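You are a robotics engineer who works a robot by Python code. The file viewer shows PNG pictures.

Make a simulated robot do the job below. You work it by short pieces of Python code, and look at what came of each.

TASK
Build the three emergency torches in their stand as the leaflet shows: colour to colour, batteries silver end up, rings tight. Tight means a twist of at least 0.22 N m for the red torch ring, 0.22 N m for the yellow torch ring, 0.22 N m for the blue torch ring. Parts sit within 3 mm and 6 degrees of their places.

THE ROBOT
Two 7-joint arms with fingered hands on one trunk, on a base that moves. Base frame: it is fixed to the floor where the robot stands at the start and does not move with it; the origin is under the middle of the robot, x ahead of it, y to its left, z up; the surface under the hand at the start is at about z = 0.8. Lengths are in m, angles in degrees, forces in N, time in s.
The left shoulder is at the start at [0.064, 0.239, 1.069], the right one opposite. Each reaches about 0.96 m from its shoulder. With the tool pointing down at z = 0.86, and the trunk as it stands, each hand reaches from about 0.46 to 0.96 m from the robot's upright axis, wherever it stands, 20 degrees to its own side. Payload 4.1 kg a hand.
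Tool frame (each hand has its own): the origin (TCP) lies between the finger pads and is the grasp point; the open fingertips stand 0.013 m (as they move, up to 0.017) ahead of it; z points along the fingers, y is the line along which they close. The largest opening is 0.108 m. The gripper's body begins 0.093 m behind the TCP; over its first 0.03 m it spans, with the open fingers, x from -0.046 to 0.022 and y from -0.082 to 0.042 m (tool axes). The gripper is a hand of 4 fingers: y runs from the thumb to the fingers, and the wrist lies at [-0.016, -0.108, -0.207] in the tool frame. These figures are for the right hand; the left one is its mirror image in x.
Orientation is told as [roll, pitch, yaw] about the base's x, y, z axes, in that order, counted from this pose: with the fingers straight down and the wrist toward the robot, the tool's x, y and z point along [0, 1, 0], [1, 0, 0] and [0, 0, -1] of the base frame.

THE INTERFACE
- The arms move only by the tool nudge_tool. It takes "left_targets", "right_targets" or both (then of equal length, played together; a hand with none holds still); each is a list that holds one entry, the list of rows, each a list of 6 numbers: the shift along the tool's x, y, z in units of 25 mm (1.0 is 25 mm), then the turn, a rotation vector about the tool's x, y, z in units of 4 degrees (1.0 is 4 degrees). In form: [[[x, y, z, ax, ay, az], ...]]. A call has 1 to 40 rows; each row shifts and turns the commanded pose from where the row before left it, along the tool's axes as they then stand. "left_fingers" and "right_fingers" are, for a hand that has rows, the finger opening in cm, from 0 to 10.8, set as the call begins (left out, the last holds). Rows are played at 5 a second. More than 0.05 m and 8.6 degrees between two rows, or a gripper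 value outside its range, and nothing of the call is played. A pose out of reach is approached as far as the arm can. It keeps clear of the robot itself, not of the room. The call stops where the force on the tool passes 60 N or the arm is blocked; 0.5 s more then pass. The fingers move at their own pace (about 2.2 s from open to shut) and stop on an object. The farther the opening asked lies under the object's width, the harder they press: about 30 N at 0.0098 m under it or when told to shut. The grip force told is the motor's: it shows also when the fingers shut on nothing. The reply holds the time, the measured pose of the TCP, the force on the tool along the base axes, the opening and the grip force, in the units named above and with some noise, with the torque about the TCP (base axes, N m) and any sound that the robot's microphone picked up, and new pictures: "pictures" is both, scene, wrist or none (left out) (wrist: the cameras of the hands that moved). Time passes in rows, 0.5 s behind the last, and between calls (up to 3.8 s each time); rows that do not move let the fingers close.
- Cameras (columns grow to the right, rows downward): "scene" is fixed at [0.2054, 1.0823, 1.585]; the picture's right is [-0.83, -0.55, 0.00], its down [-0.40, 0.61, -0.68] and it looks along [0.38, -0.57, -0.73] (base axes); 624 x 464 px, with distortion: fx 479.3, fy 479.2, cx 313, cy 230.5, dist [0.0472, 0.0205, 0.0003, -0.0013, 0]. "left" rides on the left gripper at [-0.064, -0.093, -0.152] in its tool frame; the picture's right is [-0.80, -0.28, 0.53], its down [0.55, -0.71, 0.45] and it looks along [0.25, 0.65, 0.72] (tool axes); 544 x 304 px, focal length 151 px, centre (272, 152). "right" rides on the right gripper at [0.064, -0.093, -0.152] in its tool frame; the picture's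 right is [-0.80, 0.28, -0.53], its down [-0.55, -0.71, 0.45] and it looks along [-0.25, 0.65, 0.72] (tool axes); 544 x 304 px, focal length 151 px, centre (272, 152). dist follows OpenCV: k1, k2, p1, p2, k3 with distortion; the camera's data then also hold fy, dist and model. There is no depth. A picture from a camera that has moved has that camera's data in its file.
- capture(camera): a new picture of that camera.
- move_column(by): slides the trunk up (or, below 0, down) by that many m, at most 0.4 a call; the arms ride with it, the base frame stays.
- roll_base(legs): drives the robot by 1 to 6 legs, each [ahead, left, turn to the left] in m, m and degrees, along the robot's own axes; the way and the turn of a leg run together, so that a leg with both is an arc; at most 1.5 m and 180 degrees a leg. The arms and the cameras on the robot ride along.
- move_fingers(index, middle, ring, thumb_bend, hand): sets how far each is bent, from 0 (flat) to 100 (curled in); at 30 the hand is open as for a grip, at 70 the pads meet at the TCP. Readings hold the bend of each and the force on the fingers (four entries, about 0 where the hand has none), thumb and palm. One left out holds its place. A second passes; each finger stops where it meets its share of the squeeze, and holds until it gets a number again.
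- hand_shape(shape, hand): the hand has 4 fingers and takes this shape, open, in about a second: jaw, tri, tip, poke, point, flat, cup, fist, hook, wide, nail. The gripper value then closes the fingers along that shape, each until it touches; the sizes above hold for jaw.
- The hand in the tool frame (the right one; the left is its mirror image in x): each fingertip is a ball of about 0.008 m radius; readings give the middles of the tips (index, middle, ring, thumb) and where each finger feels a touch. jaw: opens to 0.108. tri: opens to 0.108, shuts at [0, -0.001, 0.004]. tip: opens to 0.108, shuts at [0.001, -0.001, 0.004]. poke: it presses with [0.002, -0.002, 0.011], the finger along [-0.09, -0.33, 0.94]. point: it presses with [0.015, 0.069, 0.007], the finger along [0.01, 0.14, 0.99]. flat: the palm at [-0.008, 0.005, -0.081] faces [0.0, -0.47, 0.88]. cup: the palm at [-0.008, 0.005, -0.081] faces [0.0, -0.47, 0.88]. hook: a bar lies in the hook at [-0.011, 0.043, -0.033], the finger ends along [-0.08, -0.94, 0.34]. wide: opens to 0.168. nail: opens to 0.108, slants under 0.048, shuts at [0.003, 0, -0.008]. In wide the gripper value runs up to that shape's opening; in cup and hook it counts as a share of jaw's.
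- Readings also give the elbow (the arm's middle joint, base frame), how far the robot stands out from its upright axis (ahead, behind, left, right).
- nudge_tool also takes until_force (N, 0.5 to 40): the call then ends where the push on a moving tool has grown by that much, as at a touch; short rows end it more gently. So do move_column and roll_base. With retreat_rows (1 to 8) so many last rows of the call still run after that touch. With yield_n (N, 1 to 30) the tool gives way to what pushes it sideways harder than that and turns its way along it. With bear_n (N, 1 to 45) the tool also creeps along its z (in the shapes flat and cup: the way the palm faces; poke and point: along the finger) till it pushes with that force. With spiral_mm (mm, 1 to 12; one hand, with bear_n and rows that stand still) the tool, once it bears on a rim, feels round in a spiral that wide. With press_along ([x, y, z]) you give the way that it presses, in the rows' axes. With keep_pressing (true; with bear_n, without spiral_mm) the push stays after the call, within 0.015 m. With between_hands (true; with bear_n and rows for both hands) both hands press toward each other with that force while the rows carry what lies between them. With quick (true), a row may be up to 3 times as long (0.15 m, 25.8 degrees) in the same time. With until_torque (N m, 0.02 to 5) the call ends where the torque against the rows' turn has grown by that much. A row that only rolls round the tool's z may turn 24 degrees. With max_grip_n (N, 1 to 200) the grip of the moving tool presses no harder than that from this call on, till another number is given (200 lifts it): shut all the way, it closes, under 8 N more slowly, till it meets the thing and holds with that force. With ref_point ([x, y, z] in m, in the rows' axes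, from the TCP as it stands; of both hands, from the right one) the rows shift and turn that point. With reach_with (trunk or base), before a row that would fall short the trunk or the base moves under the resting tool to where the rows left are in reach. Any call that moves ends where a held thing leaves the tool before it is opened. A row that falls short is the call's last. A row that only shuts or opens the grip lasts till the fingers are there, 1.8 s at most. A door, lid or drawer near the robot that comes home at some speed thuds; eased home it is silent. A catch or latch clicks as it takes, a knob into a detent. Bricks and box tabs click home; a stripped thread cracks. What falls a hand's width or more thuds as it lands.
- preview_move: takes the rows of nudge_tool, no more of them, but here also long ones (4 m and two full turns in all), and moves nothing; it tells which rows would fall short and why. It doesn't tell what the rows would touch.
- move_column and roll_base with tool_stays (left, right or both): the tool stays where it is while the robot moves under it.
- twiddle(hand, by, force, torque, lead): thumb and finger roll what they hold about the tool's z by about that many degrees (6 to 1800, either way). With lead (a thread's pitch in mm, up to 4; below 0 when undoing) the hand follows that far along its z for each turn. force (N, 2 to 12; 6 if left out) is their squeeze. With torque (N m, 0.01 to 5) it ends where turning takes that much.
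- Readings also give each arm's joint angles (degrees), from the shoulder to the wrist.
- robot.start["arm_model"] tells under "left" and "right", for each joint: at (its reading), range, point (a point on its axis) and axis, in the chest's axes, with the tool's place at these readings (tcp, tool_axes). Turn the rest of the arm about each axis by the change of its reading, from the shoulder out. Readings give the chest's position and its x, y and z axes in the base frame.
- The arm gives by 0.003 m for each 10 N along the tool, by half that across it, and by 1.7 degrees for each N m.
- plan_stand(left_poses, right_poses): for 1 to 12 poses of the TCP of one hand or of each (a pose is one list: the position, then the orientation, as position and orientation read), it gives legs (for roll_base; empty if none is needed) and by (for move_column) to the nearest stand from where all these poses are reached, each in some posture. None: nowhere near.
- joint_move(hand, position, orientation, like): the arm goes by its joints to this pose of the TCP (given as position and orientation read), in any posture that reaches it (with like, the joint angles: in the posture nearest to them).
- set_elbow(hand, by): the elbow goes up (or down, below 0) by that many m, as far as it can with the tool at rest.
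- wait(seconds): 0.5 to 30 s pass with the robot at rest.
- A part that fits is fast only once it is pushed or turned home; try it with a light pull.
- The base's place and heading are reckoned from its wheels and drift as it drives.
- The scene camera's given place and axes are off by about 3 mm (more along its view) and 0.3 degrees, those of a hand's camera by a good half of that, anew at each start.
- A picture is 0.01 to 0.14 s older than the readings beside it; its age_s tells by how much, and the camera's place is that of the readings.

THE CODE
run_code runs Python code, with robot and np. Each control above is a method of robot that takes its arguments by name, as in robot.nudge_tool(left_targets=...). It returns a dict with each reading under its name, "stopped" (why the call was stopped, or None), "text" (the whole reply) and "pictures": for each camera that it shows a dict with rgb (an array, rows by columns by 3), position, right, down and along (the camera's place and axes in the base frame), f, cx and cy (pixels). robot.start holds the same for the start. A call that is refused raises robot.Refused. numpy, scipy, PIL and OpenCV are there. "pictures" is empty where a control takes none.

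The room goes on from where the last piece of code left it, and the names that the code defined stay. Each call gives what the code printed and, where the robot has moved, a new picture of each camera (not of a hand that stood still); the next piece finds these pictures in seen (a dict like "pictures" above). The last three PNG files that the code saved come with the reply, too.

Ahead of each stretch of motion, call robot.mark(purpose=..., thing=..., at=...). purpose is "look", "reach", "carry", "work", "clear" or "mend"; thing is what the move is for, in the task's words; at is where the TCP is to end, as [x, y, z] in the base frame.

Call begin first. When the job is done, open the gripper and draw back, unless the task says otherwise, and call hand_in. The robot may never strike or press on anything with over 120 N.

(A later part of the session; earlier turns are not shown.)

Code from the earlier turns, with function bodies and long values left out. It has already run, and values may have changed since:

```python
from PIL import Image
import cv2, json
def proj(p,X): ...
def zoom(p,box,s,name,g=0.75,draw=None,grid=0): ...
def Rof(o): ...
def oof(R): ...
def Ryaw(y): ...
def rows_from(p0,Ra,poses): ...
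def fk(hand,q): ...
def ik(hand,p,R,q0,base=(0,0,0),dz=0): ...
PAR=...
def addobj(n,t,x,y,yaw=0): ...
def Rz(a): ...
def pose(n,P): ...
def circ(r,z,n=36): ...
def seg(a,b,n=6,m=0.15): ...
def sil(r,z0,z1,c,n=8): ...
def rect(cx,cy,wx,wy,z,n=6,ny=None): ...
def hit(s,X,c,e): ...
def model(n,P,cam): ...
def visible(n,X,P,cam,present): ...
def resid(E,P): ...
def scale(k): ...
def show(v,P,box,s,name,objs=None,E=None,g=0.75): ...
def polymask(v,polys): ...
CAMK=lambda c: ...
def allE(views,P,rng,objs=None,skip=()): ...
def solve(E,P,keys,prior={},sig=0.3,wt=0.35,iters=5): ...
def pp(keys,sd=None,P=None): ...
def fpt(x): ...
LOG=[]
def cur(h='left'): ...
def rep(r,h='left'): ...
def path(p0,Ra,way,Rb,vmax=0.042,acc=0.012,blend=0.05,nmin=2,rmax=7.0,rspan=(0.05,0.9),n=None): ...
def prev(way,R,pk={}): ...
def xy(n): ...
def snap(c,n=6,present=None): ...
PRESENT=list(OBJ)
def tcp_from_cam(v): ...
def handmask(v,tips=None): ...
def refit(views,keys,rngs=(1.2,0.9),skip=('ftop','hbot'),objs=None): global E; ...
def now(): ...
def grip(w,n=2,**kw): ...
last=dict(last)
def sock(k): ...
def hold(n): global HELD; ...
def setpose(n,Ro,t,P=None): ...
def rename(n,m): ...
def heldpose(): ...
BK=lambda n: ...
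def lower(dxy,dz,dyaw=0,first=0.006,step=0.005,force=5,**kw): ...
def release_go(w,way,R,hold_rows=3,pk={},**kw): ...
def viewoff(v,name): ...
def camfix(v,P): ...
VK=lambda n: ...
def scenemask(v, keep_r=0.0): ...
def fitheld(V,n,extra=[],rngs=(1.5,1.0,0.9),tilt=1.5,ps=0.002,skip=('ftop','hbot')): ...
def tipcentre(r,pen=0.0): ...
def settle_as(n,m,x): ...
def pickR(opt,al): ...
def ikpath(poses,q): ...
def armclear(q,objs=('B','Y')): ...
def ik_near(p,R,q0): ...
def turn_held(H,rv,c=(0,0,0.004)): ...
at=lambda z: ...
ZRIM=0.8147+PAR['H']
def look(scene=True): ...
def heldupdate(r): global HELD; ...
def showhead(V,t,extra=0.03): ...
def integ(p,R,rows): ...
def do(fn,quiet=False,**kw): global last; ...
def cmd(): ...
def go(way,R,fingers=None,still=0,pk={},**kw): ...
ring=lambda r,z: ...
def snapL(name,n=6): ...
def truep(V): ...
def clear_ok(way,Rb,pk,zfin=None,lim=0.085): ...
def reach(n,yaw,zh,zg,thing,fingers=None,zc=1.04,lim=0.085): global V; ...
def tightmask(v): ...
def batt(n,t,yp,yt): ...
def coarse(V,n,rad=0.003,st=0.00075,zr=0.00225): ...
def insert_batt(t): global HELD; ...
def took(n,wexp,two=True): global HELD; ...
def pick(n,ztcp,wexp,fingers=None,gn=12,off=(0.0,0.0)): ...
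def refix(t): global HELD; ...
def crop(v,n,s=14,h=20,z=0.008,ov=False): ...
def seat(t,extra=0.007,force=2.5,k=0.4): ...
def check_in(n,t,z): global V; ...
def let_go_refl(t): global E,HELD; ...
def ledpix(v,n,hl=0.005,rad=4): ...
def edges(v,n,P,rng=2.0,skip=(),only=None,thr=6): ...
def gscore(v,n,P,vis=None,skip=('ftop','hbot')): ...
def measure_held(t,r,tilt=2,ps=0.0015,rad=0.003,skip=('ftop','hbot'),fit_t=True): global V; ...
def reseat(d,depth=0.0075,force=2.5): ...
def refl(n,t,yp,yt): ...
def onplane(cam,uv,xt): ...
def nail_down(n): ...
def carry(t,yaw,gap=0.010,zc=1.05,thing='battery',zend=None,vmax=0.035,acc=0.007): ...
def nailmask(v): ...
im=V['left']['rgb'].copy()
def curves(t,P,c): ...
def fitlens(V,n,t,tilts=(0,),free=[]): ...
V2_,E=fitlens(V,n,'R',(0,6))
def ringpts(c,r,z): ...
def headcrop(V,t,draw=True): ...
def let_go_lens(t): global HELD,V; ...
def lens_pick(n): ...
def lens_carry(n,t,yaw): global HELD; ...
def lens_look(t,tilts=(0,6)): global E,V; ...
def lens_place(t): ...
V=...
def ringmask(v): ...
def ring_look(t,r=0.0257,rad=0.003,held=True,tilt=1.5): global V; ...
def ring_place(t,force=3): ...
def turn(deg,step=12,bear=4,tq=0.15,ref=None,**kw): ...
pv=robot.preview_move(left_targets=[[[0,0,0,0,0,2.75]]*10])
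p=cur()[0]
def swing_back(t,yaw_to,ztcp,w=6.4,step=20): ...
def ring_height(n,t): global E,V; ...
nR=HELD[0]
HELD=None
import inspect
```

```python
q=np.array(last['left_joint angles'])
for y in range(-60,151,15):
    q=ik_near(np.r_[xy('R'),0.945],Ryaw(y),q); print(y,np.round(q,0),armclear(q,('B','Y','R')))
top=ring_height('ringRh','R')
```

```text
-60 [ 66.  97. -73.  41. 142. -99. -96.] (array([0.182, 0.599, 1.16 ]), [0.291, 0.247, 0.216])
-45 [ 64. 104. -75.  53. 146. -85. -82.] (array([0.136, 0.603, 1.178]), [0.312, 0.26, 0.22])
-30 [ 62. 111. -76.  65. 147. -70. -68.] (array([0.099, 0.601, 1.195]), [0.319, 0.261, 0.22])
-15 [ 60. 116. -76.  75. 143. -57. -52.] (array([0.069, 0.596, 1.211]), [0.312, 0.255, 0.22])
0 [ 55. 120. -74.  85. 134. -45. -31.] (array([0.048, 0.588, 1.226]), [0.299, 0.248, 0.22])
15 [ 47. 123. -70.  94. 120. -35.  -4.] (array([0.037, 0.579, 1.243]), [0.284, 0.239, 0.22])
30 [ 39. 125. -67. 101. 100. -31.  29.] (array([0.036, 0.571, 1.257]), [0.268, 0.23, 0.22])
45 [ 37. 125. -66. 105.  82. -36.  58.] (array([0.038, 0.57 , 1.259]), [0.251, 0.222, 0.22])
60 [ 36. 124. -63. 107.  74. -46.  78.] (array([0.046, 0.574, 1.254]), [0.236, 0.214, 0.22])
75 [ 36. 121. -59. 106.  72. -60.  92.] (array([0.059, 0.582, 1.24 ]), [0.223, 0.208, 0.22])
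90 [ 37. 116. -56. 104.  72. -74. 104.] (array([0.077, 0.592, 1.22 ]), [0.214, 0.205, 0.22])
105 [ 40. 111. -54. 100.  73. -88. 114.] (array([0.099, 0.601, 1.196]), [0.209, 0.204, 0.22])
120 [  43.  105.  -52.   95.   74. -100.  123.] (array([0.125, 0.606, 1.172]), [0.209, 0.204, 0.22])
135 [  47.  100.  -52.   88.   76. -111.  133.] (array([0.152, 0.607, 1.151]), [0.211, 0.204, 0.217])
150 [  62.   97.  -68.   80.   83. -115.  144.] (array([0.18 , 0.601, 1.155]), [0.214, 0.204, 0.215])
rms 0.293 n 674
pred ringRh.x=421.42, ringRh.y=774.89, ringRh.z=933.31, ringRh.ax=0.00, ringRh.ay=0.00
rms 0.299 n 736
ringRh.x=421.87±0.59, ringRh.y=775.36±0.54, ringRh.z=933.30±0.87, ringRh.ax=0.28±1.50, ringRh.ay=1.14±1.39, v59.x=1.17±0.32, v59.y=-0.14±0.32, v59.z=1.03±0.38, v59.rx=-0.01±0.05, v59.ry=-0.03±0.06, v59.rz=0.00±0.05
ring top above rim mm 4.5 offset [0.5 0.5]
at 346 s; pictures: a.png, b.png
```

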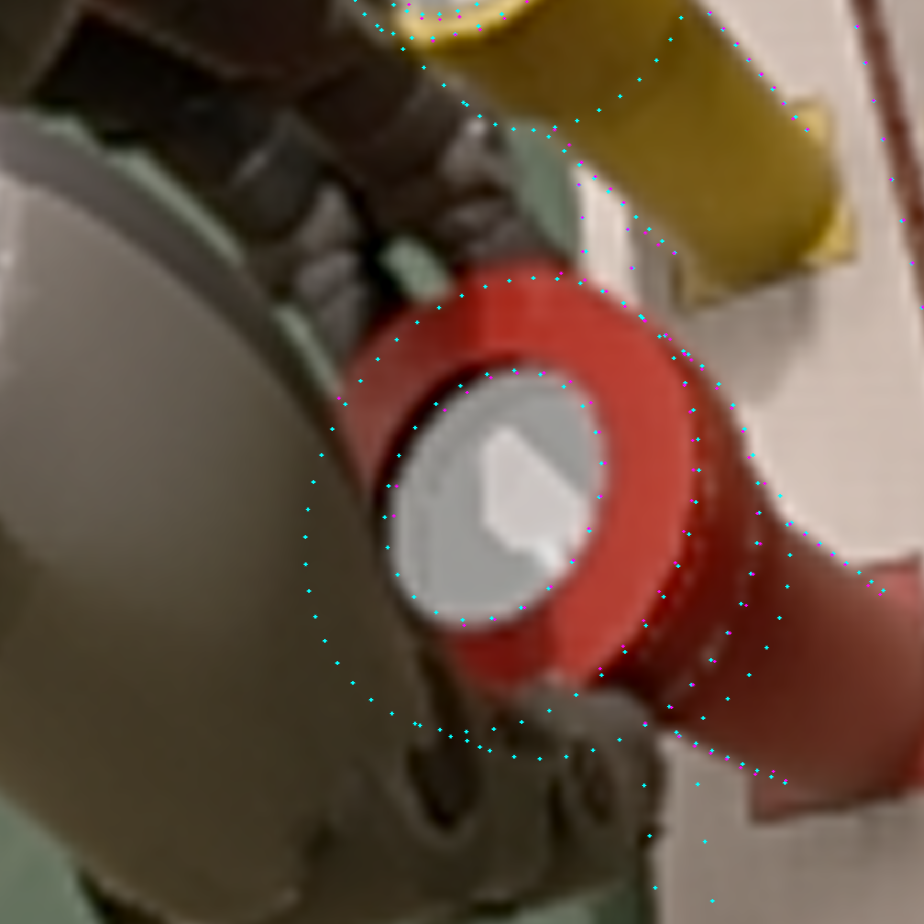

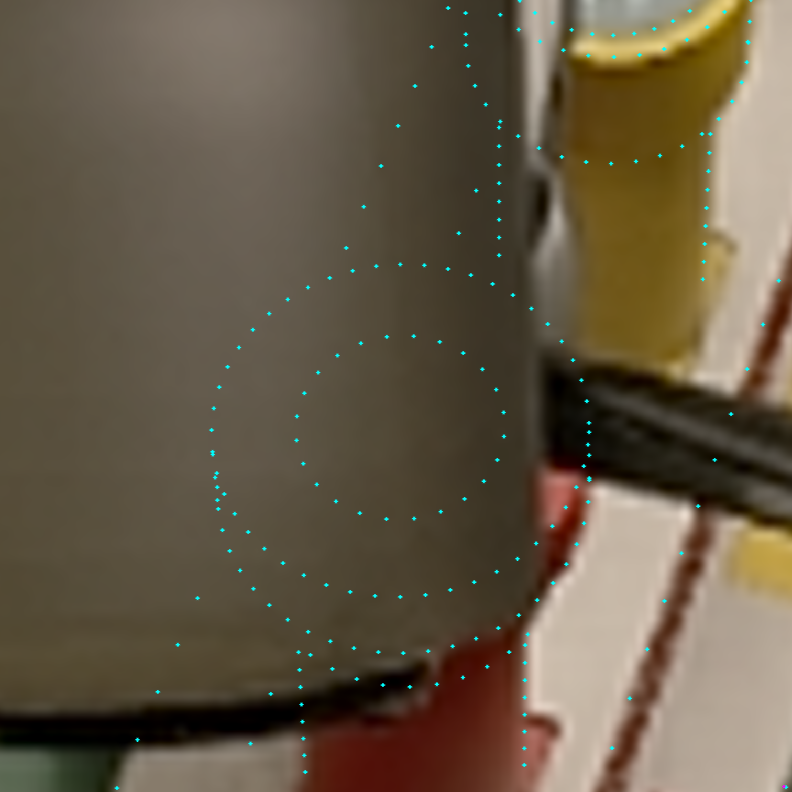

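```python
swing_back('R',125,0.9455)
grip(0,n=3,max_grip_n=16)
if not last['stopped']:
    turn(180,step=8,bear=3,tq=0.14)
print(last['text'][:900])
```

```text
t 351.0 stop: None | p [0.4218, 0.774, 0.9432] o [0.2, -0.2, 125.0] F [-0.5, -0.6, 0.1] T [-0.03, 0.0, 0.0] w 0.0646 g 0.1 ff [0.1, 0.0, 0.1, 0.1, 0.0, 0.0]
    {"left joints allow a turn about the tool's z of": [200.0, -70.0]}
    err mm [ 0.4 -0.9 -2.3] deg [0.  0.3 0. ]
t 352.7 stop: None | p [0.4221, 0.7738, 0.9427] o [0.4, -0.3, 124.7] F [-0.6, 1.1, -0.4] T [0.03, 0.01, -0.01] w 0.0429 g 16.0 ff [6.7, 8.0, 0.0, 0.0, 14.7, 0.0]
    {'left_mean force': [-0.17, 0.05, 0.21], 'left_touch': [[-0.0069, 0.0239, 0.0037], [0.0101, 0.024, 0.0037], None, [0.0031, -0.0261, 0.0028]], "left joints allow a turn about the tool's z of": [200.0, -70.0]}
    err mm [ 0.6 -0.8 -2.1] deg [ 0.   0.4 -0.3]
t 358.0 stop: None | p [0.4219, 0.7725, 0.941] o [-0.3, 0.1, -55.6] F [-0.3, 0.4, 3.5] T [0.03, 0.03, 0.03] w 0.0425 g 16.0 ff [7.0, 7.6, 0.0, 0.0, 15.5, 0.1]
    {'left_touch': [[-0.0074, 0.0235, 0.0044], [0.0094, 0.0248, 0.0035], None, [0.0025, -0.0259, 0.0029]], "left joints allow a turn about the tool's z of": [20.0, -250.0]}
time: 358.0
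left_position: [0.4219, 0.7725, 0.941]
left_orientation: [-0.3, 0.1, -55.6]
left_force: [-0.3, 0.4, 3.5]
left_wrist_torque: [0.03, 0.03, 0.03]
left_grip_width: 0.0425
left_gripper_force: 16.0
left_shape: tri
left_bend: [55.0, 54.0, 100.0, 55.0]
left_finger forces: [7.0, 7.6, 0.0, 0.0, 15.5, 0.1]
left_fingertips: [[-0.0108, 0.0283, 0.0055], [0.0109, 0.0296, 0.0039], [0.0263, -0.005, -0.0713], [0.0038, -0.0309, 0.0032]]
left_touch: [[-0.0074, 0.0235, 0.0044], [0.0094, 0.0248, 0.0035], -, [0.0025, -0.0259, 0.0029]]
left_joint angles: [60.8, 100.5, -68.7, 47.4, 143.4, -93.9, -90.9]
left_elbow: [0.1588, 0.6039, 1.1662]
right_position: [0.5805, -0.1579, 1.0379]
right_orientation: [-0.1, -0.2, 15.1]
right_force: [0.0, 0.7, 0.6]
right_wrist_torque: [-0.01, 0.02, 0.0]
right_grip_width: 0.1076
right_gripper_force: 0.1
right_shape: jaw
right_bend: [30.0, 30.0, 30.0, 30.0]
right_finger f
at 358 s; pictures: scene, left
```

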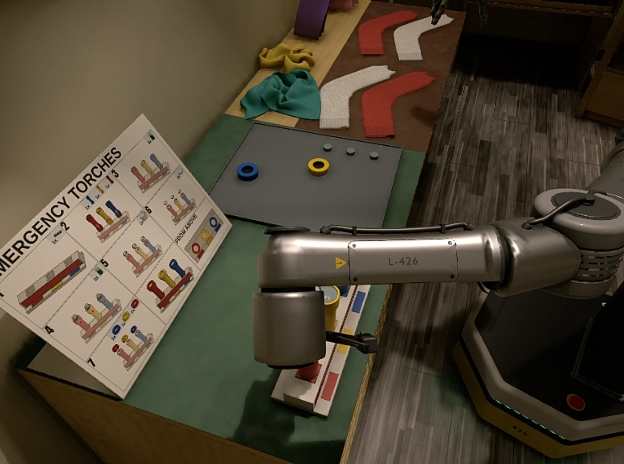

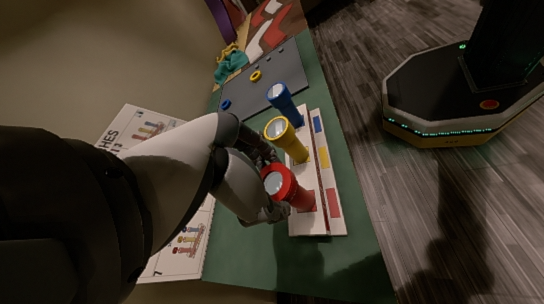

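```python
swing_back('R',125,0.9462)
grip(0,n=3,max_grip_n=16)
if not last['stopped']:
    turn(180,step=8,bear=3,tq=0.14)
print(last['text'][:700])
```

```text
t 362.6 stop: None | p [0.4196, 0.7762, 0.9465] o [0.1, -0.1, 125.1] F [0.0, -0.7, 0.7] T [0.0, -0.01, 0.0] w 0.0643 g 0.0 ff [0.0, 0.0, 0.0, 0.0, 0.1, 0.1]
    {"left joints allow a turn about the tool's z of": [90.0, -70.0]}
    err mm [-1.8  1.3  0.3] deg [0.  0.1 0.1]
t 365.0 stop: None | p [0.4205, 0.7777, 0.9451] o [0.2, 0.0, 125.0] F [1.3, -0.9, -0.1] T [-0.02, -0.01, 0.03] w 0.0426 g 16.6 ff [6.6, 7.7, 0.0, 0.0, 15.8, 0.0]
    {'left_mean force': [0.17, -0.13, 0.0], 'left_touch': [[-0.0076, 0.0215, 0.0035], [0.0089, 0.0228, 0.0039], None, [0.0026, -0.0272, 0.0034]], "left joints allow a turn about the tool's z of": [90.0, -70.0]}
    err mm [-0.4  2.4 -1.2] deg [-0.1  0.1 -0. ]
t 370.4 stop: None | p [0.4206, 0.776, 0.9442] o [-0.1, -0.3, -55.0] F [-0.3, -1.9, 4.7] T [-0.1, -0.1, 0.03] w 0.0418 g 16.3 ff [7.5, 9.0, 0.1, 0.0, 14.7, 0.0]
    {'left_touch': [[-0.0069, 0.0221, 0.0046], [0.0081, 0.0233, 0.004], None, [0.0028, -0.0271, 0.0033]], "left joints allow a turn about the tool's z of": [20.0, -80.0]}
time: 370.4
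left_position: [0.4206, 0.776, 0.9442]
left_orientation: [-0.1, -0.3, -55.0]
left_force: [-0.3, -1.9, 4.7]
left_wrist_torque: [-0.1, -0.1, 0.03]
left_grip_width: 0.0418
left_gripper_force: 16.3
left_shape: tri
left_bend: [55.0, 55.0, 100.0, 55.0]
left_finger forces: [7.5, 9.0, 0.1, 0.0, 14.7, 0.0]
left_fingertips: [[-0.01, 0.0279, 0.004], [0.0098, 0.0277, 0.0044], [0.0266, -0.0052, -0.0712], [0.0026, -0.0318, 0.0028]]
left_touch: [[-0.0069, 0.0221, 0.0046], [0.0081, 0.0233, 0.004], -, [0.0028, -0.0271, 0.0033]]
left_joint angles: [58.5, 100.2, -65.6, 46.2, 143.2, -94.5, -90.8]
left_elbow: [0.1599, 0.6023, 1.1656]
right_position: [0.5802, -0.1581, 1.038]
right_orientation: [-0.1,
at 370 s; pictures: scene
```

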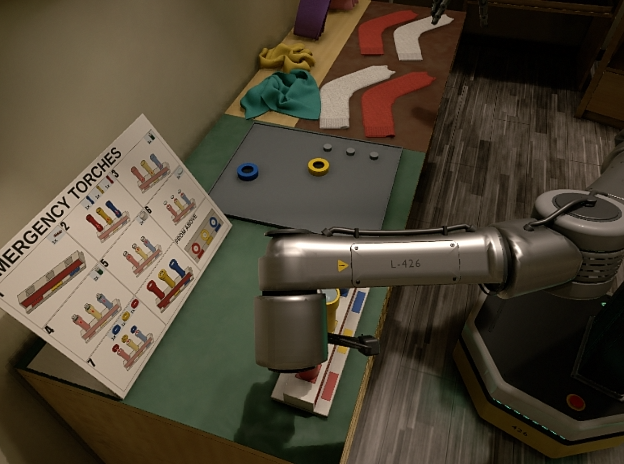

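```python
top=ring_height('ringRh','R')
rows=[[0.,0,0,0,0,-5.]]*9
print(robot.preview_move(left_targets=[rows])['text'])
```

```text
rms 0.314 n 754
pred ringRh.x=421.42, ringRh.y=774.89, ringRh.z=931.30, ringRh.ax=0.00, ringRh.ay=0.00
rms 0.304 n 796
ringRh.x=421.69±0.65, ringRh.y=775.31±0.58, ringRh.z=931.28±0.83, ringRh.ax=-0.17±1.55, ringRh.ay=0.17±1.45, v60.x=1.01±0.31, v60.y=0.58±0.32, v60.z=0.48±0.37, v60.rx=0.03±0.05, v60.ry=-0.00±0.05, v60.rz=-0.02±0.05
ring top above rim mm 2.47 offset [0.3 0.4]
every row is in reach
left fingertips at the last pose, as now bent (base frame): [[0.413, 0.804, 0.938], [0.396, 0.793, 0.938], [0.402, 0.757, 1.013], [0.436, 0.748, 0.939]]
at 370 s; pictures: scene, a.png, b.png
```

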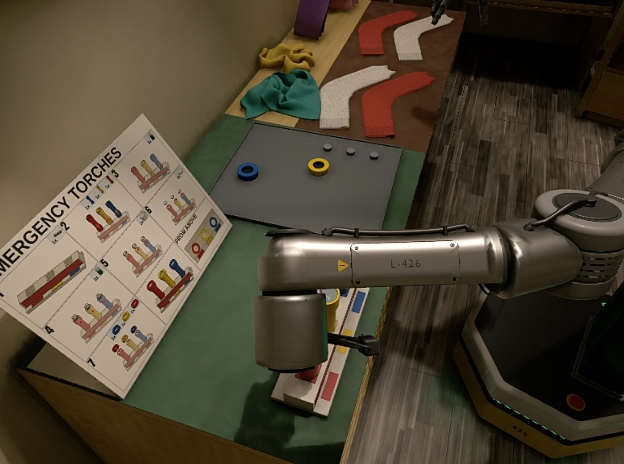

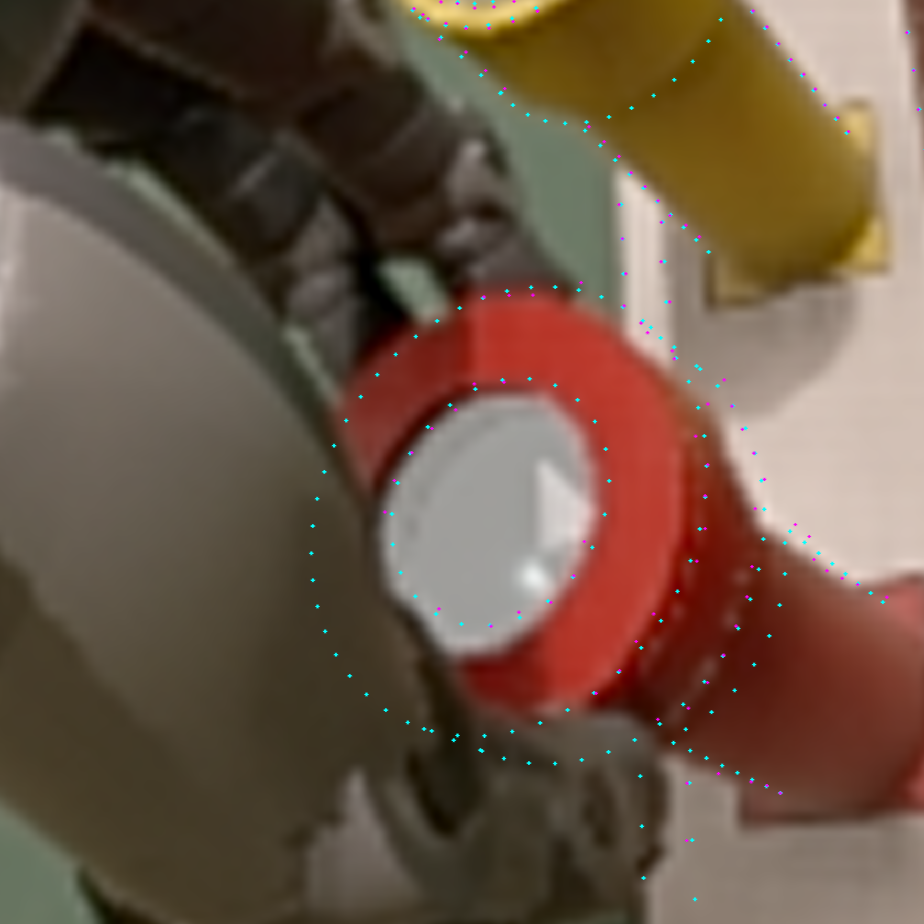

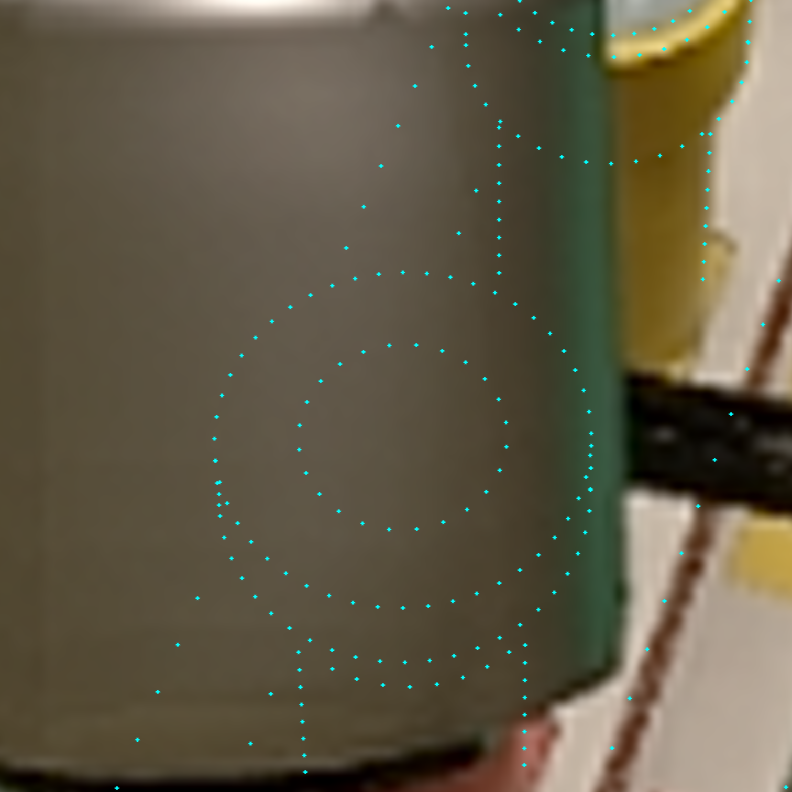

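```python
swing_back('R',120,0.9455)
grip(0,n=3,max_grip_n=16)
if not last['stopped']:
    turn(175,step=6,bear=3,tq=0.14)
print(last['text'][:700])
```

```text
t 375.8 stop: None | p [0.4217, 0.7764, 0.9429] o [0.1, -0.5, 120.2] F [0.2, 0.0, 0.0] T [0.0, 0.01, 0.01] w 0.0642 g 0.0 ff [0.1, 0.0, 0.0, 0.1, 0.0, 0.0]
    {"left joints allow a turn about the tool's z of": [80.0, -80.0]}
    err mm [ 0.3  1.5 -2.6] deg [0.4 0.3 0.2]
t 377.5 stop: None | p [0.4214, 0.7764, 0.9431] o [0.2, -0.5, 120.2] F [-0.2, 1.6, -0.8] T [-0.01, 0.01, 0.02] w 0.0424 g 16.4 ff [7.9, 8.2, 0.0, 0.0, 15.3, 0.0]
    {'left_mean force': [0.08, 0.08, -0.16], 'left_touch': [[-0.0074, 0.0227, 0.0035], [0.0082, 0.0232, 0.0038], None, [0.0033, -0.0278, 0.0032]], "left joints allow a turn about the tool's z of": [80.0, -80.0]}
    err mm [-0.1  1.1 -1.6] deg [0.2 0.3 0.1]
t 384.4 stop: None | p [0.4199, 0.7753, 0.9424] o [-0.1, 0.0, -55.0] F [-0.2, -1.9, 3.1] T [-0.1, -0.03, 0.03] w 0.0416 g 15.7 ff [7.4, 9.2, 0.0, 0.0, 14.8, 0.0]
    {'left_touch': [[-0.0081, 0.0218, 0.0054], [0.0085, 0.0224, 0.0034], None, [0.0034, -0.0273, 0.0032]], "left joints allow a turn about the tool's z of": [20.0, -80.0]}
time: 384.4
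left_position: [0.4199, 0.7753, 0.9424]
left_orientation: [-0.1, 0.0, -55.0]
left_force: [-0.2, -1.9, 3.1]
left_wrist_torque: [-0.1, -0.03, 0.03]
left_grip_width: 0.0416
left_gripper_force: 15.7
left_shape: tri
left_bend: [56.0, 56.0, 100.0, 55.0]
left_finger forces: [7.4, 9.2, 0.0, 0.0, 14.8, 0.0]
left_fingertips: [[-0.0095, 0.0261, 0.0051], [0.0099, 0.0278, 0.004], [0.0269, -0.0048, -0.0708], [0.0033, -0.0327, 0.0035]]
left_touch: [[-0.0081, 0.0218, 0.0054], [0.0085, 0.0224, 0.0034], -, [0.0034, -0.0273, 0.0032]]
left_joint angles: [56.5, 100.6, -63.5, 47.6, 142.7, -93.7, -90.1]
left_elbow: [0.1534, 0.6065, 1.1658]
right_position: [0.5804, -0.158, 1.038]
right_orientation: [-0.
at 384 s; pictures: scene
```

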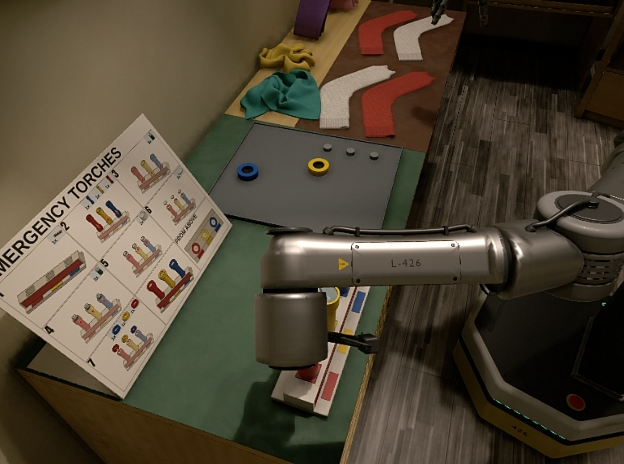

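```python
V6=look()
print({k:round(v,4) for k,v in PAR.items() if not k.startswith('v') and (k.startswith('R.') or k.startswith('ringRh') or '.' not in k)})
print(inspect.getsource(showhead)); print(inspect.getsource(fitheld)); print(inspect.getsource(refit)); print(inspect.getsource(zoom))
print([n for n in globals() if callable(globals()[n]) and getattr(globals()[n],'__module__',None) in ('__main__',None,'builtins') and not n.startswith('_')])
zoom(V6['left'],(245,135,335,225),11,'a.png')
```

```text
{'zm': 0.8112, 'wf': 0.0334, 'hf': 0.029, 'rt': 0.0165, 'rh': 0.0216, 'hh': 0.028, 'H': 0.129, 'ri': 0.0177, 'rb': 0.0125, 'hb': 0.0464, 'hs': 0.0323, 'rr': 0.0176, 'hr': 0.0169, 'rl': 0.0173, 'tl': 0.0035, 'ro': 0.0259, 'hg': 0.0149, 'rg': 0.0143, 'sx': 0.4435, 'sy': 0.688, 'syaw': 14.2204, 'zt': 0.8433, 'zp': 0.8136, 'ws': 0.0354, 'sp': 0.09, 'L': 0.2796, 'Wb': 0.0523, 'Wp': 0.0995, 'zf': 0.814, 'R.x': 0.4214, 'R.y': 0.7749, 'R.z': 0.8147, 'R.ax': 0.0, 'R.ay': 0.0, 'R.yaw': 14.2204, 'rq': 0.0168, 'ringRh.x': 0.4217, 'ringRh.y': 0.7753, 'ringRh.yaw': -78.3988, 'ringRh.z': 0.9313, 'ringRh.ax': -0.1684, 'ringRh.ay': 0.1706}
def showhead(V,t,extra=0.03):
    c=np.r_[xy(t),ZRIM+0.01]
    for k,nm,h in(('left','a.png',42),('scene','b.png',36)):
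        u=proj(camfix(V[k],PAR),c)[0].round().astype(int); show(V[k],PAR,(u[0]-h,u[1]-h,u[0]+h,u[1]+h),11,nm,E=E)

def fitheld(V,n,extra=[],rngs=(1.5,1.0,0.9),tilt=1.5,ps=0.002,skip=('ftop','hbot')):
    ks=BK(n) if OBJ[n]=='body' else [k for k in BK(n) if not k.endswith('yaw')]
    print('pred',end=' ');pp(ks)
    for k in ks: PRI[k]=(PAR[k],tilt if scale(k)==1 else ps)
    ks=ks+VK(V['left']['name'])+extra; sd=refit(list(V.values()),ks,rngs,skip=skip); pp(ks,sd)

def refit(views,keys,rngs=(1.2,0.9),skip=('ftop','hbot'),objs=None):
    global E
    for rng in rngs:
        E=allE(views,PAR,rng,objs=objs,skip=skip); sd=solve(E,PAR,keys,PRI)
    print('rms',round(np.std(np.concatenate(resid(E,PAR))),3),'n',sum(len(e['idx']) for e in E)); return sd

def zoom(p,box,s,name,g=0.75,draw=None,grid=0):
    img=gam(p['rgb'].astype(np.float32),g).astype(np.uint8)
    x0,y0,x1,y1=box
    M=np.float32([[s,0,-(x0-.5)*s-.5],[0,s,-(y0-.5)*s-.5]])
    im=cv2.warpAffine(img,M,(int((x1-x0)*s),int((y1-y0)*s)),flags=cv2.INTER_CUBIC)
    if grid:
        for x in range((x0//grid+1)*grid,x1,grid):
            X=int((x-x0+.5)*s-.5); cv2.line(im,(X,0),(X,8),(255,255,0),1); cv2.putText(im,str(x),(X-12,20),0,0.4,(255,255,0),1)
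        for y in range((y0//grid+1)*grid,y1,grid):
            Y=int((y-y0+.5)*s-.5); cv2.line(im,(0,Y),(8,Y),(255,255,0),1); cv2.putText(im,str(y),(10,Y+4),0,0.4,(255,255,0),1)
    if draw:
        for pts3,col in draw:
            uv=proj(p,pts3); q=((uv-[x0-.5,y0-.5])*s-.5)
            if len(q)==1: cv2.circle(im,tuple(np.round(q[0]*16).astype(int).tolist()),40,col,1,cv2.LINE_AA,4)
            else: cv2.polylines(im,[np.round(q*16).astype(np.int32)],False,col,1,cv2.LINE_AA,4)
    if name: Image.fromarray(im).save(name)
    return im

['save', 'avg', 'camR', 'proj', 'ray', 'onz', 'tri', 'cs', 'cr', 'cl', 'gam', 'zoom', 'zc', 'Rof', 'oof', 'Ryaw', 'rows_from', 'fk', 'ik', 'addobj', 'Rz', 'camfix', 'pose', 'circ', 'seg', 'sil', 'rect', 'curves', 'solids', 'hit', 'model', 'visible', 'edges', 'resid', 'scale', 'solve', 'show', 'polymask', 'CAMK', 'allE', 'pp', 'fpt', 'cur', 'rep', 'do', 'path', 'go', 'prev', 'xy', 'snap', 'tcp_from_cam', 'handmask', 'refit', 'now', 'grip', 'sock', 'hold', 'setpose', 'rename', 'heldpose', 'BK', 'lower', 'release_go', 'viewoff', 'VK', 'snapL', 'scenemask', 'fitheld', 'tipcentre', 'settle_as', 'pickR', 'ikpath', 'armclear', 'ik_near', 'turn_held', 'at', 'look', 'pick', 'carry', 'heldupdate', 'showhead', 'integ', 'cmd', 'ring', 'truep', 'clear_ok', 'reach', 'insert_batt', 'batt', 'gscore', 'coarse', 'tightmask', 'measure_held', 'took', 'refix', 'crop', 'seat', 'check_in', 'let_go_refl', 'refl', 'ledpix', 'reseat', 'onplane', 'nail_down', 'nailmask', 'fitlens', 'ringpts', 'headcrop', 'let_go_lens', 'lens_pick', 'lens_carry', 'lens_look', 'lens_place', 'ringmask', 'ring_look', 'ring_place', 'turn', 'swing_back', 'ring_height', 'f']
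at 384 s; pictures: a.png
```

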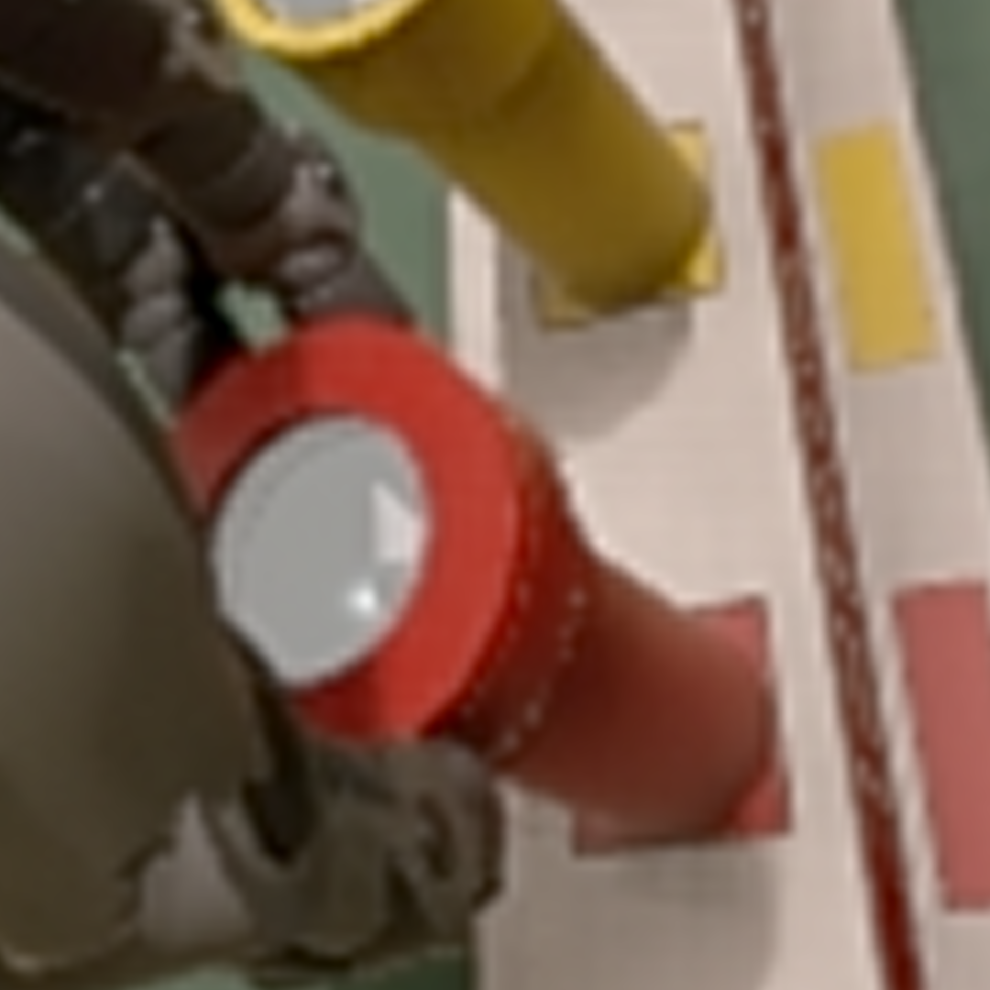

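```python
ims=[]
for VV in (V,V6):
    v=VV['left']; g=v['rgb'].astype(np.float32).mean(2)
    x0,y0=260,168
    c=cv2.resize(g[y0:y0+34,x0:x0+28],None,fx=16,fy=16,interpolation=cv2.INTER_CUBIC)
    lo,hi=np.percentile(g[182:190,269:275],50)-30,np.percentile(g[182:190,269:275],50)+15
    ims.append(np.clip((c-lo)/(hi-lo)*255,0,255).astype(np.uint8))
Image.fromarray(np.hstack(ims)).save('a.png')
for fn,r in LOG[-14:]:
    print(fn,r['time'],r['left_position'],r['left_orientation'],r['left_force'],r['left_wrist_torque'],r.get('sound'))
```

```text
nudge_tool 333.5 [0.4201, 0.7746, 0.9562] [-0.1, 0.0, 50.0] [-0.1, -0.4, -0.2] [-0.01, -0.03, 0.01] None
nudge_tool 336.7 [0.4203, 0.7748, 0.9499] [0.4, -0.6, -60.2] [1.1, -1.2, 3.7] [-0.07, -0.03, 0.06] None
nudge_tool 341.1 [0.4202, 0.7752, 0.9467] [0.5, -0.2, 85.3] [-1.1, 0.3, 0.9] [0.0, -0.03, 0.0] None
nudge_tool 342.8 [0.4205, 0.7752, 0.9465] [0.5, -0.2, 85.0] [0.8, -0.3, 0.0] [-0.05, -0.02, -0.01] None
nudge_tool 345.7 [0.4205, 0.7759, 0.9453] [0.1, 0.2, -59.6] [1.4, -1.9, 4.1] [-0.12, -0.15, -0.01] None
nudge_tool 351.0 [0.4218, 0.774, 0.9432] [0.2, -0.2, 125.0] [-0.5, -0.6, 0.1] [-0.03, 0.0, 0.0] None
nudge_tool 352.7 [0.4221, 0.7738, 0.9427] [0.4, -0.3, 124.7] [-0.6, 1.1, -0.4] [0.03, 0.01, -0.01] None
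nudge_tool 358.0 [0.4219, 0.7725, 0.941] [-0.3, 0.1, -55.6] [-0.3, 0.4, 3.5] [0.03, 0.03, 0.03] None
nudge_tool 362.6 [0.4196, 0.7762, 0.9465] [0.1, -0.1, 125.1] [0.0, -0.7, 0.7] [0.0, -0.01, 0.0] None
nudge_tool 365.0 [0.4205, 0.7777, 0.9451] [0.2, 0.0, 125.0] [1.3, -0.9, -0.1] [-0.02, -0.01, 0.03] None
nudge_tool 370.4 [0.4206, 0.776, 0.9442] [-0.1, -0.3, -55.0] [-0.3, -1.9, 4.7] [-0.1, -0.1, 0.03] None
nudge_tool 375.8 [0.4217, 0.7764, 0.9429] [0.1, -0.5, 120.2] [0.2, 0.0, 0.0] [0.0, 0.01, 0.01] None
nudge_tool 377.5 [0.4214, 0.7764, 0.9431] [0.2, -0.5, 120.2] [-0.2, 1.6, -0.8] [-0.01, 0.01, 0.02] None
nudge_tool 384.4 [0.4199, 0.7753, 0.9424] [-0.1, 0.0, -55.0] [-0.2, -1.9, 3.1] [-0.1, -0.03, 0.03] None
at 384 s; pictures: a.png
```

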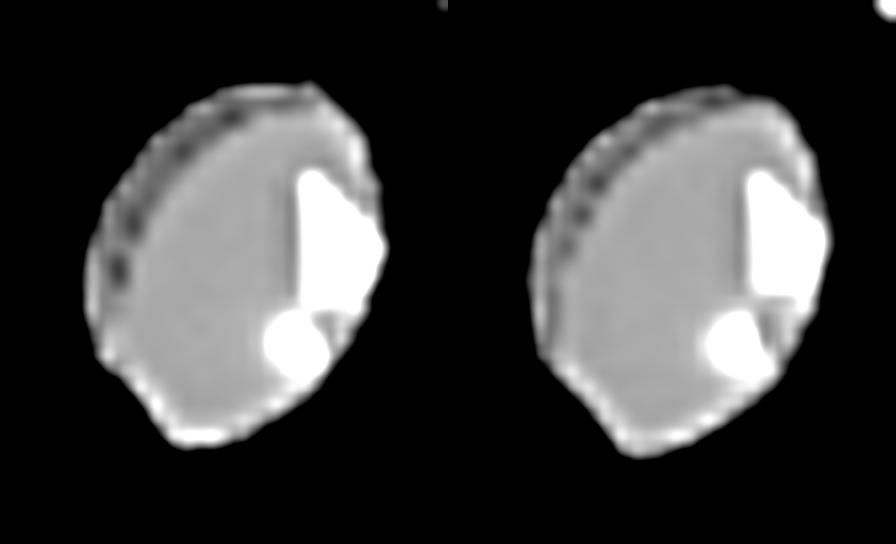

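```python
swing_back('R',120,0.945)
grip(0,n=3,max_grip_n=16)
if not last['stopped']:
    turn(175,step=6,bear=3,tq=0.14)
print(last['text'][:500])
```

```text
t 389.4 stop: None | p [0.4246, 0.7751, 0.9417] o [0.2, -0.4, 120.2] F [-0.2, -0.5, 0.2] T [0.0, 0.03, -0.01] w 0.0657 g 0.0 ff [0.1, 0.1, 0.0, 0.0, 0.0, 0.0]
    {"left joints allow a turn about the tool's z of": [80.0, -80.0]}
    err mm [ 3.2  0.2 -3.3] deg [0.2 0.4 0.2]
t 391.9 stop: None | p [0.4235, 0.7748, 0.9431] o [0.2, -0.4, 120.2] F [-0.5, 0.4, -1.2] T [-0.04, -0.03, 0.02] w 0.0435 g 16.2 ff [7.3, 7.8, 0.0, 0.0, 15.2, 0.0]
    {'left_mean force': [-0.16, 0.02, -0.02], 'left_touch': [[-0.0085, 0.0235, 0.0039], [0.0082, 0.0241, 0.0041], None, [0.0031, -0.0262, 0.0024]], "left joints allow a turn about the tool's z of": [80.0, -80.0]}
    err mm [-1.1 -0.3  1.4] deg [-0. -0.  0.]
t 398.6 stop: None | p [0.4229, 0.7756, 0.9406] o [0.2, 0.4, -54.6] F [0.2, -1.9, 2.7] T [-0.09, -0.03, 0.06] w 0.0427 g 16.0 ff [7.3, 8.8, 0.1, 0.0, 14.6, 0.0]
    {'left_touch': [[-0.0093, 0.0238, 0.005], [0.0064, 0.0238, 0.0043], None, [0.0013, -0.0261, 0.0031]], "left joints allow a turn about the tool's z of": [20.0, -80.0]}
time: 398.6
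left_position: [0.4229, 0.7756, 0.9406]
left_orientation: [0.2, 0.4, -54.6]
left_force: [0.2, -1.9, 2.7]
left_wrist_torque: [-0.09, -0.03, 0.06]
left_grip_width: 0.0427
left_gripper_force: 16.0
left_shape: tri
left_bend: [55.0, 54.0, 100.0, 55.0]
left_finger forces: [7.3, 8.8, 0.1, 0.0, 14.6, 0.0]
left_fingertips: [[-0.0101, 0.028, 0.0042], [0.0082, 0.0286, 0.0037], [0.0266, -0.0045, -0.0704], [0.0027, -0.0315, 0.003]]
left_touch: [[-0.0093, 0.0238, 0.005], [0.0064, 0.0238, 0.0043],
at 399 s; pictures: scene
```

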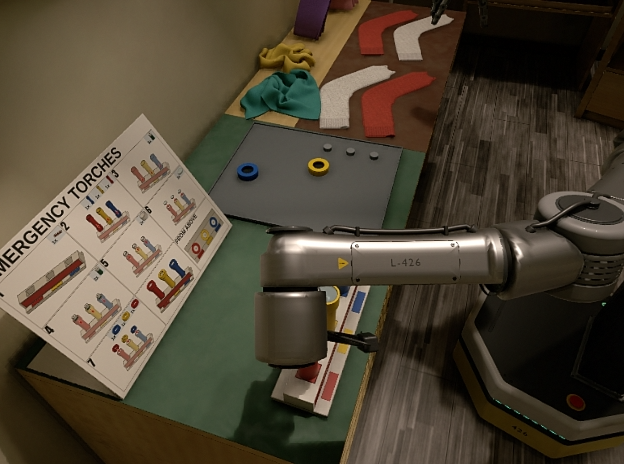

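```python
V7=look()
def lenscrop(VV,x0=258,y0=164):
    v=VV['left']; g=v['rgb'].astype(np.float32).mean(2)
    c=cv2.resize(g[y0:y0+38,x0:x0+28],None,fx=12,fy=12,interpolation=cv2.INTER_CUBIC)
    m=np.percentile(g[182:190,269:275],50); lo,hi=m-30,m+15
    return np.clip((c-lo)/(hi-lo)*255,0,255).astype(np.uint8)
Image.fromarray(np.hstack([lenscrop(a) for a in (V,V6,V7)])).save('a.png')
zoom(V7['left'],(245,135,335,225),11,'b.png');
```

```text
at 399 s; pictures: a.png, b.png
```

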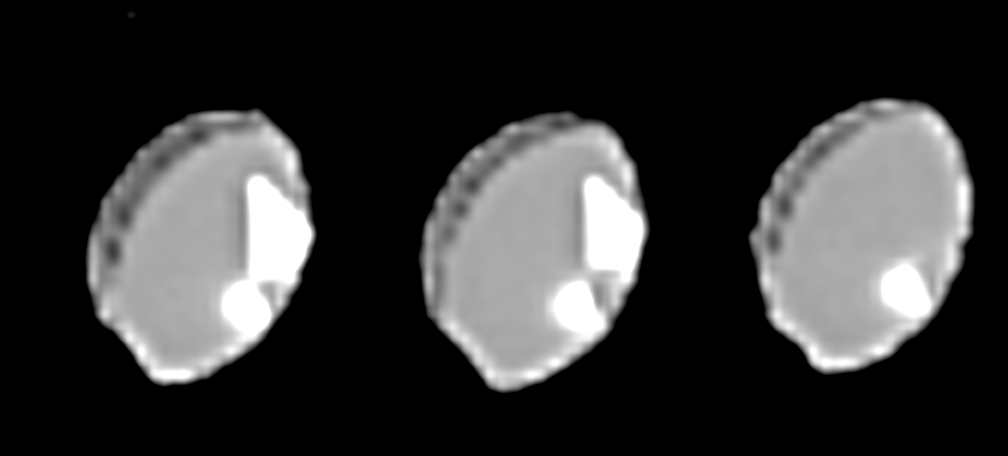

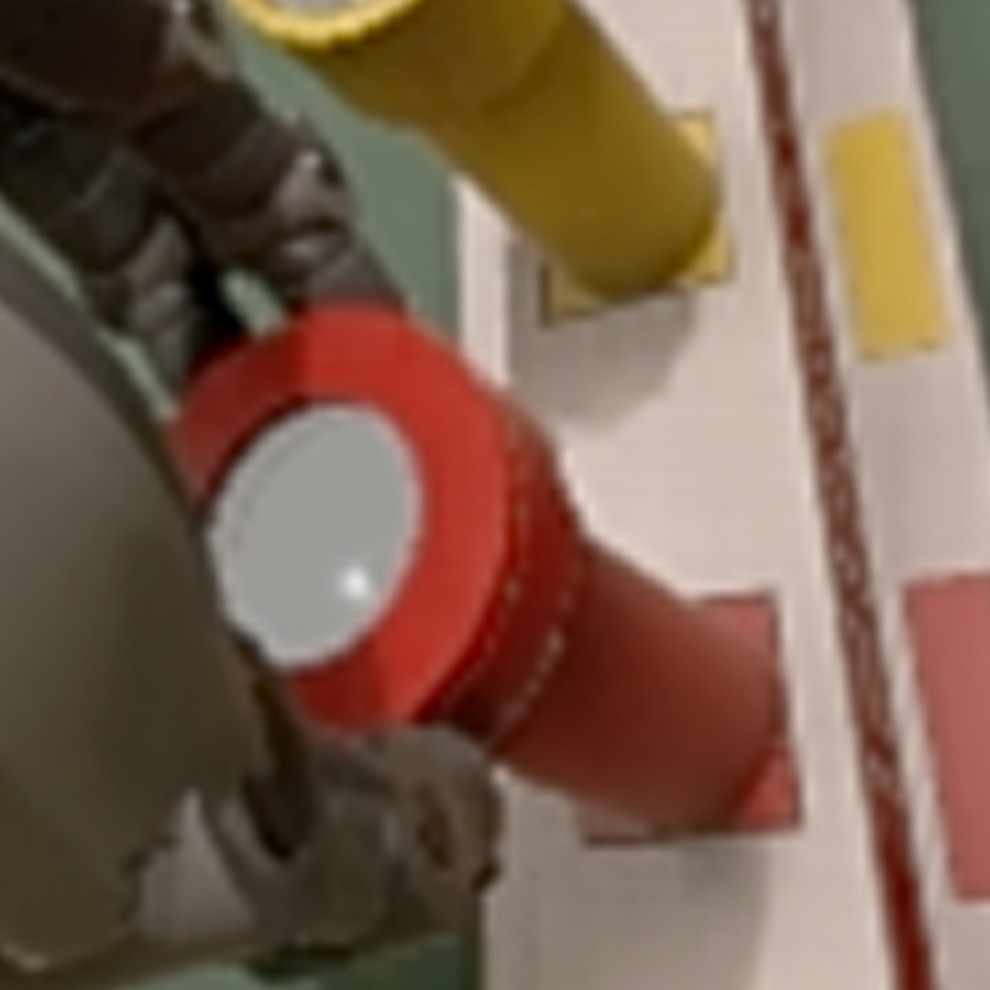

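```python
from scipy.ndimage import map_coordinates
from scipy.optimize import least_squares
import matplotlib
def lipgap(VV,t='R',ret=False):
    v=VV['left']; c=camfix(v,PAR) if False else v
    rgb=v['rgb'].astype(np.float32); G=rgb[...,1]
    C=np.array(v['position']); d=np.r_[xy(t),ZRIM]-C; far=np.arctan2(d[1],d[0])
    def samp(cx,ang,rs,im=G):
        P=np.c_[cx[0]+rs*np.cos(ang),cx[1]+rs*np.sin(ang),np.full(len(rs),ZRIM)]; uv=proj(c,P)
        return map_coordinates(im,[uv[:,1],uv[:,0]],order=3)
    cx=xy(t).copy(); rs=np.arange(0.004,0.024,0.0001)
    for it in range(3):
        pts=[]
        for a in far+np.radians(np.arange(-75,76,5)):
            s=samp(cx,a,rs); m=np.median(s[(rs>0.007)&(rs<0.010)]); k=np.where((s<0.6*m)&(rs>0.009))[0]
            if len(k): pts.append(cx+rs[k[0]]*np.array([np.cos(a),np.sin(a)]))
        pts=np.array(pts); r=least_squares(lambda x:np.linalg.norm(pts-x,axis=1)-0.0143,cx,loss='soft_l1',f_scale=0.0002); cx=r.x
    prof=np.mean([samp(cx,a,rs) for a in far+np.radians(np.arange(-25,26,1))],0)
    return rs,prof,cx
im=np.full((500,1000,3),255,np.uint8)
for VV,col in zip((V,V6,V7),((255,0,0),(0,160,0),(0,0,255))):
    rs,pf,cx=lipgap(VV); m=np.median(pf[(rs>0.006)&(rs<0.009)]); print(cx,m)
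    q=np.c_[(rs-0.006)*1e5,250-(pf-m)*12]; cv2.polylines(im,[q.astype(np.int32)],False,col,1,cv2.LINE_AA)
for r in range(6,17): cv2.line(im,((r-6)*100,0),((r-6)*100,500),(200,200,200),1)
Image.fromarray(im).save('a.png')
```

```text
Traceback (most recent call last):
  File "code100", line 3, in <module>
    import matplotlib
ModuleNotFoundError: No module named 'matplotlib'
at 399 s; pictures: none, as the robot has not moved
```

```python
def lipgap(VV,t='R'):
    v=VV['left']; c=v
    rgb=v['rgb'].astype(np.float32); G=rgb.mean(2) if t!='R' else rgb[...,1]
    C=np.array(v['position']); d=np.r_[xy(t),ZRIM]-C; far=np.arctan2(d[1],d[0])
    def samp(cx,ang,rs,im=G):
        P=np.c_[cx[0]+rs*np.cos(ang),cx[1]+rs*np.sin(ang),np.full(len(rs),ZRIM)]; uv=proj(c,P)
        return map_coordinates(im,[uv[:,1],uv[:,0]],order=3)
    cx=xy(t).copy(); rs=np.arange(0.004,0.024,0.0001)
    for it in range(3):
        pts=[]
        for a in far+np.radians(np.arange(-75,76,5)):
            s=samp(cx,a,rs); m=np.median(s[(rs>0.007)&(rs<0.010)]); k=np.where((s<0.6*m)&(rs>0.009))[0]
            if len(k): pts.append(cx+rs[k[0]]*np.array([np.cos(a),np.sin(a)]))
        pts=np.array(pts); r=least_squares(lambda x:np.linalg.norm(pts-x,axis=1)-0.0143,cx,loss='soft_l1',f_scale=0.0002); cx=r.x
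    prof=np.mean([samp(cx,a,rs) for a in far+np.radians(np.arange(-25,26,1))],0)
    return rs,prof,cx
im=np.full((500,1000,3),255,np.uint8)
for VV,col in zip((V,V6,V7),((255,0,0),(0,160,0),(0,0,255))):
    rs,pf,cx=lipgap(VV); m=np.median(pf[(rs>0.006)&(rs<0.009)]); print(cx,m)
    q=np.c_[(rs-0.006)*1e5,150-(pf-m)*12]; cv2.polylines(im,[q.astype(np.int32)],False,col,1,cv2.LINE_AA)
for r in range(6,17): cv2.line(im,((r-6)*100,0),((r-6)*100,500),(200,200,200),1)
Image.fromarray(im).save('a.png')
```

```text
[0.4213 0.7776] 135.8163
[0.4209 0.7774] 132.89587
[0.4221 0.7765] 131.33575
at 399 s; pictures: a.png
```

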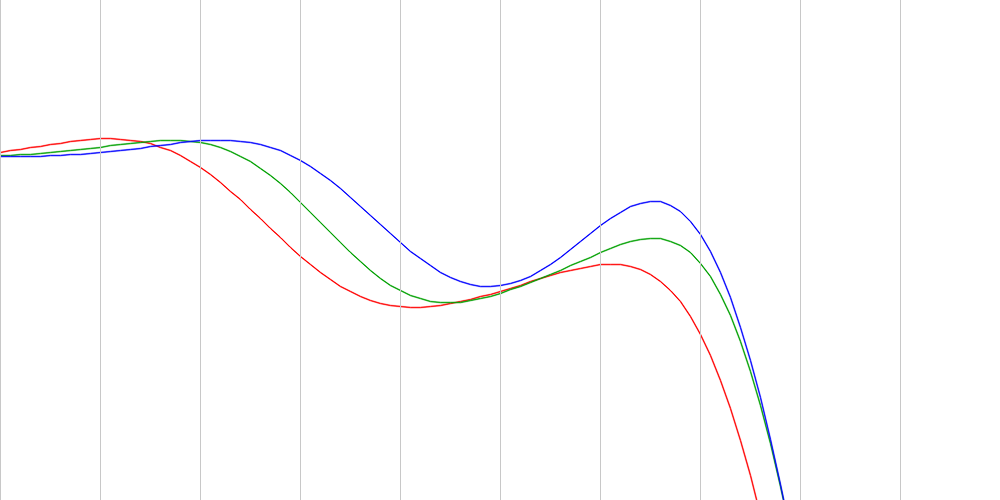

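```python
swing_back('R',125,0.9455)
grip(0,n=3,max_grip_n=16)
if not last['stopped']:
    turn(182,step=7,bear=3,tq=0.14)
print(last['text'][:500])
V8=look()
def lipedge(VV,t='R'):
    rs,pf,cx=lipgap(VV,t); k=(rs>0.0075)&(rs<0.0125); d=np.gradient(pf); return round(float(rs[k][np.argmin(d[k])]*1000),2)
print([lipedge(a) for a in (V,V6,V7,V8)])
```

```text
t 402.9 stop: None | p [0.4214, 0.7753, 0.9446] o [0.3, -0.2, 124.8] F [0.7, 0.0, -0.5] T [0.02, 0.03, 0.0] w 0.0644 g 0.0 ff [0.1, 0.1, 0.1, 0.1, 0.0, 0.1]
    {"left joints allow a turn about the tool's z of": [90.0, -40.0]}
    err mm [-0.   0.4 -0.9] deg [-0.   0.4 -0.2]
t 405.1 stop: None | p [0.4222, 0.7746, 0.9448] o [0.4, -0.3, 124.9] F [0.2, -0.2, 0.6] T [0.03, 0.04, 0.0] w 0.042 g 16.4 ff [7.8, 7.2, 0.1, 0.1, 14.9, 0.1]
    {'left_mean force': [-0.14, -0.02, 0.13], 'left_touch': [[-0.0094, 0.0239, 0.0041], [0.0083, 0.0238, 0.0042], None, [0.0017, -0.0259, 0.0026]], "left joints allow a turn about the tool's z of": [90.0, -40.0]}
    err mm [ 0.8 -0.4 -0.4] deg [ 0.   0.4 -0. ]
t 410.9 stop: stopped in row 27 (left hand): the torque grew by the amount asked; the commanded pose is now the measured one | p [0.4221, 0.7728, 0.9439] o [-0.1, -0.2, -48.4] F [-1.3, 1.1, 1.5] T [0.01, -0.01, -0.02] w 0.0416 g 16.1 ff [7.9, 8.0, 0.0, 0.0, 16.0, 0.0]
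    {'left_touch': [[-0.0088, 0.0241, 0.0044], [0.0079, 0.0228, 0.0039], None, [0.0017, -0.0261, 0.0029]], "left joints allow a turn about the tool's z of": [20.0, -70.0]}
time: 410.9
left_position: [0.4221, 0.7728, 0.9439]
left_orientation: [-0.1, -0.2, -48.4]
left_force: [-1.3, 1.1, 1.5]
left_wrist_torque: [0.01, -0.01, -0.02]
left_grip_width: 0.0416
left_gripper_force: 16.1
left_shape: tri
left_bend: [54.0, 55.0, 100.0, 55.0]
left_finger forces: [7.9, 8.0, 0.0, 0.0, 16.0, 0.0]
left_fingertips: [[-0.0087, 0.0277, 0.0058], [0.0106, 0.0274, 0.0041], [0.0275, -0.0049, -0.0709], [0.0033, -0.0302, 0.0029]]
left_touch: [[-0.0088, 0.0241, 0.0044], [0.0079, 0.0228, 0.00
[8.7, 9.2, 9.7, 10.2]
at 411 s; pictures: scene, left
```

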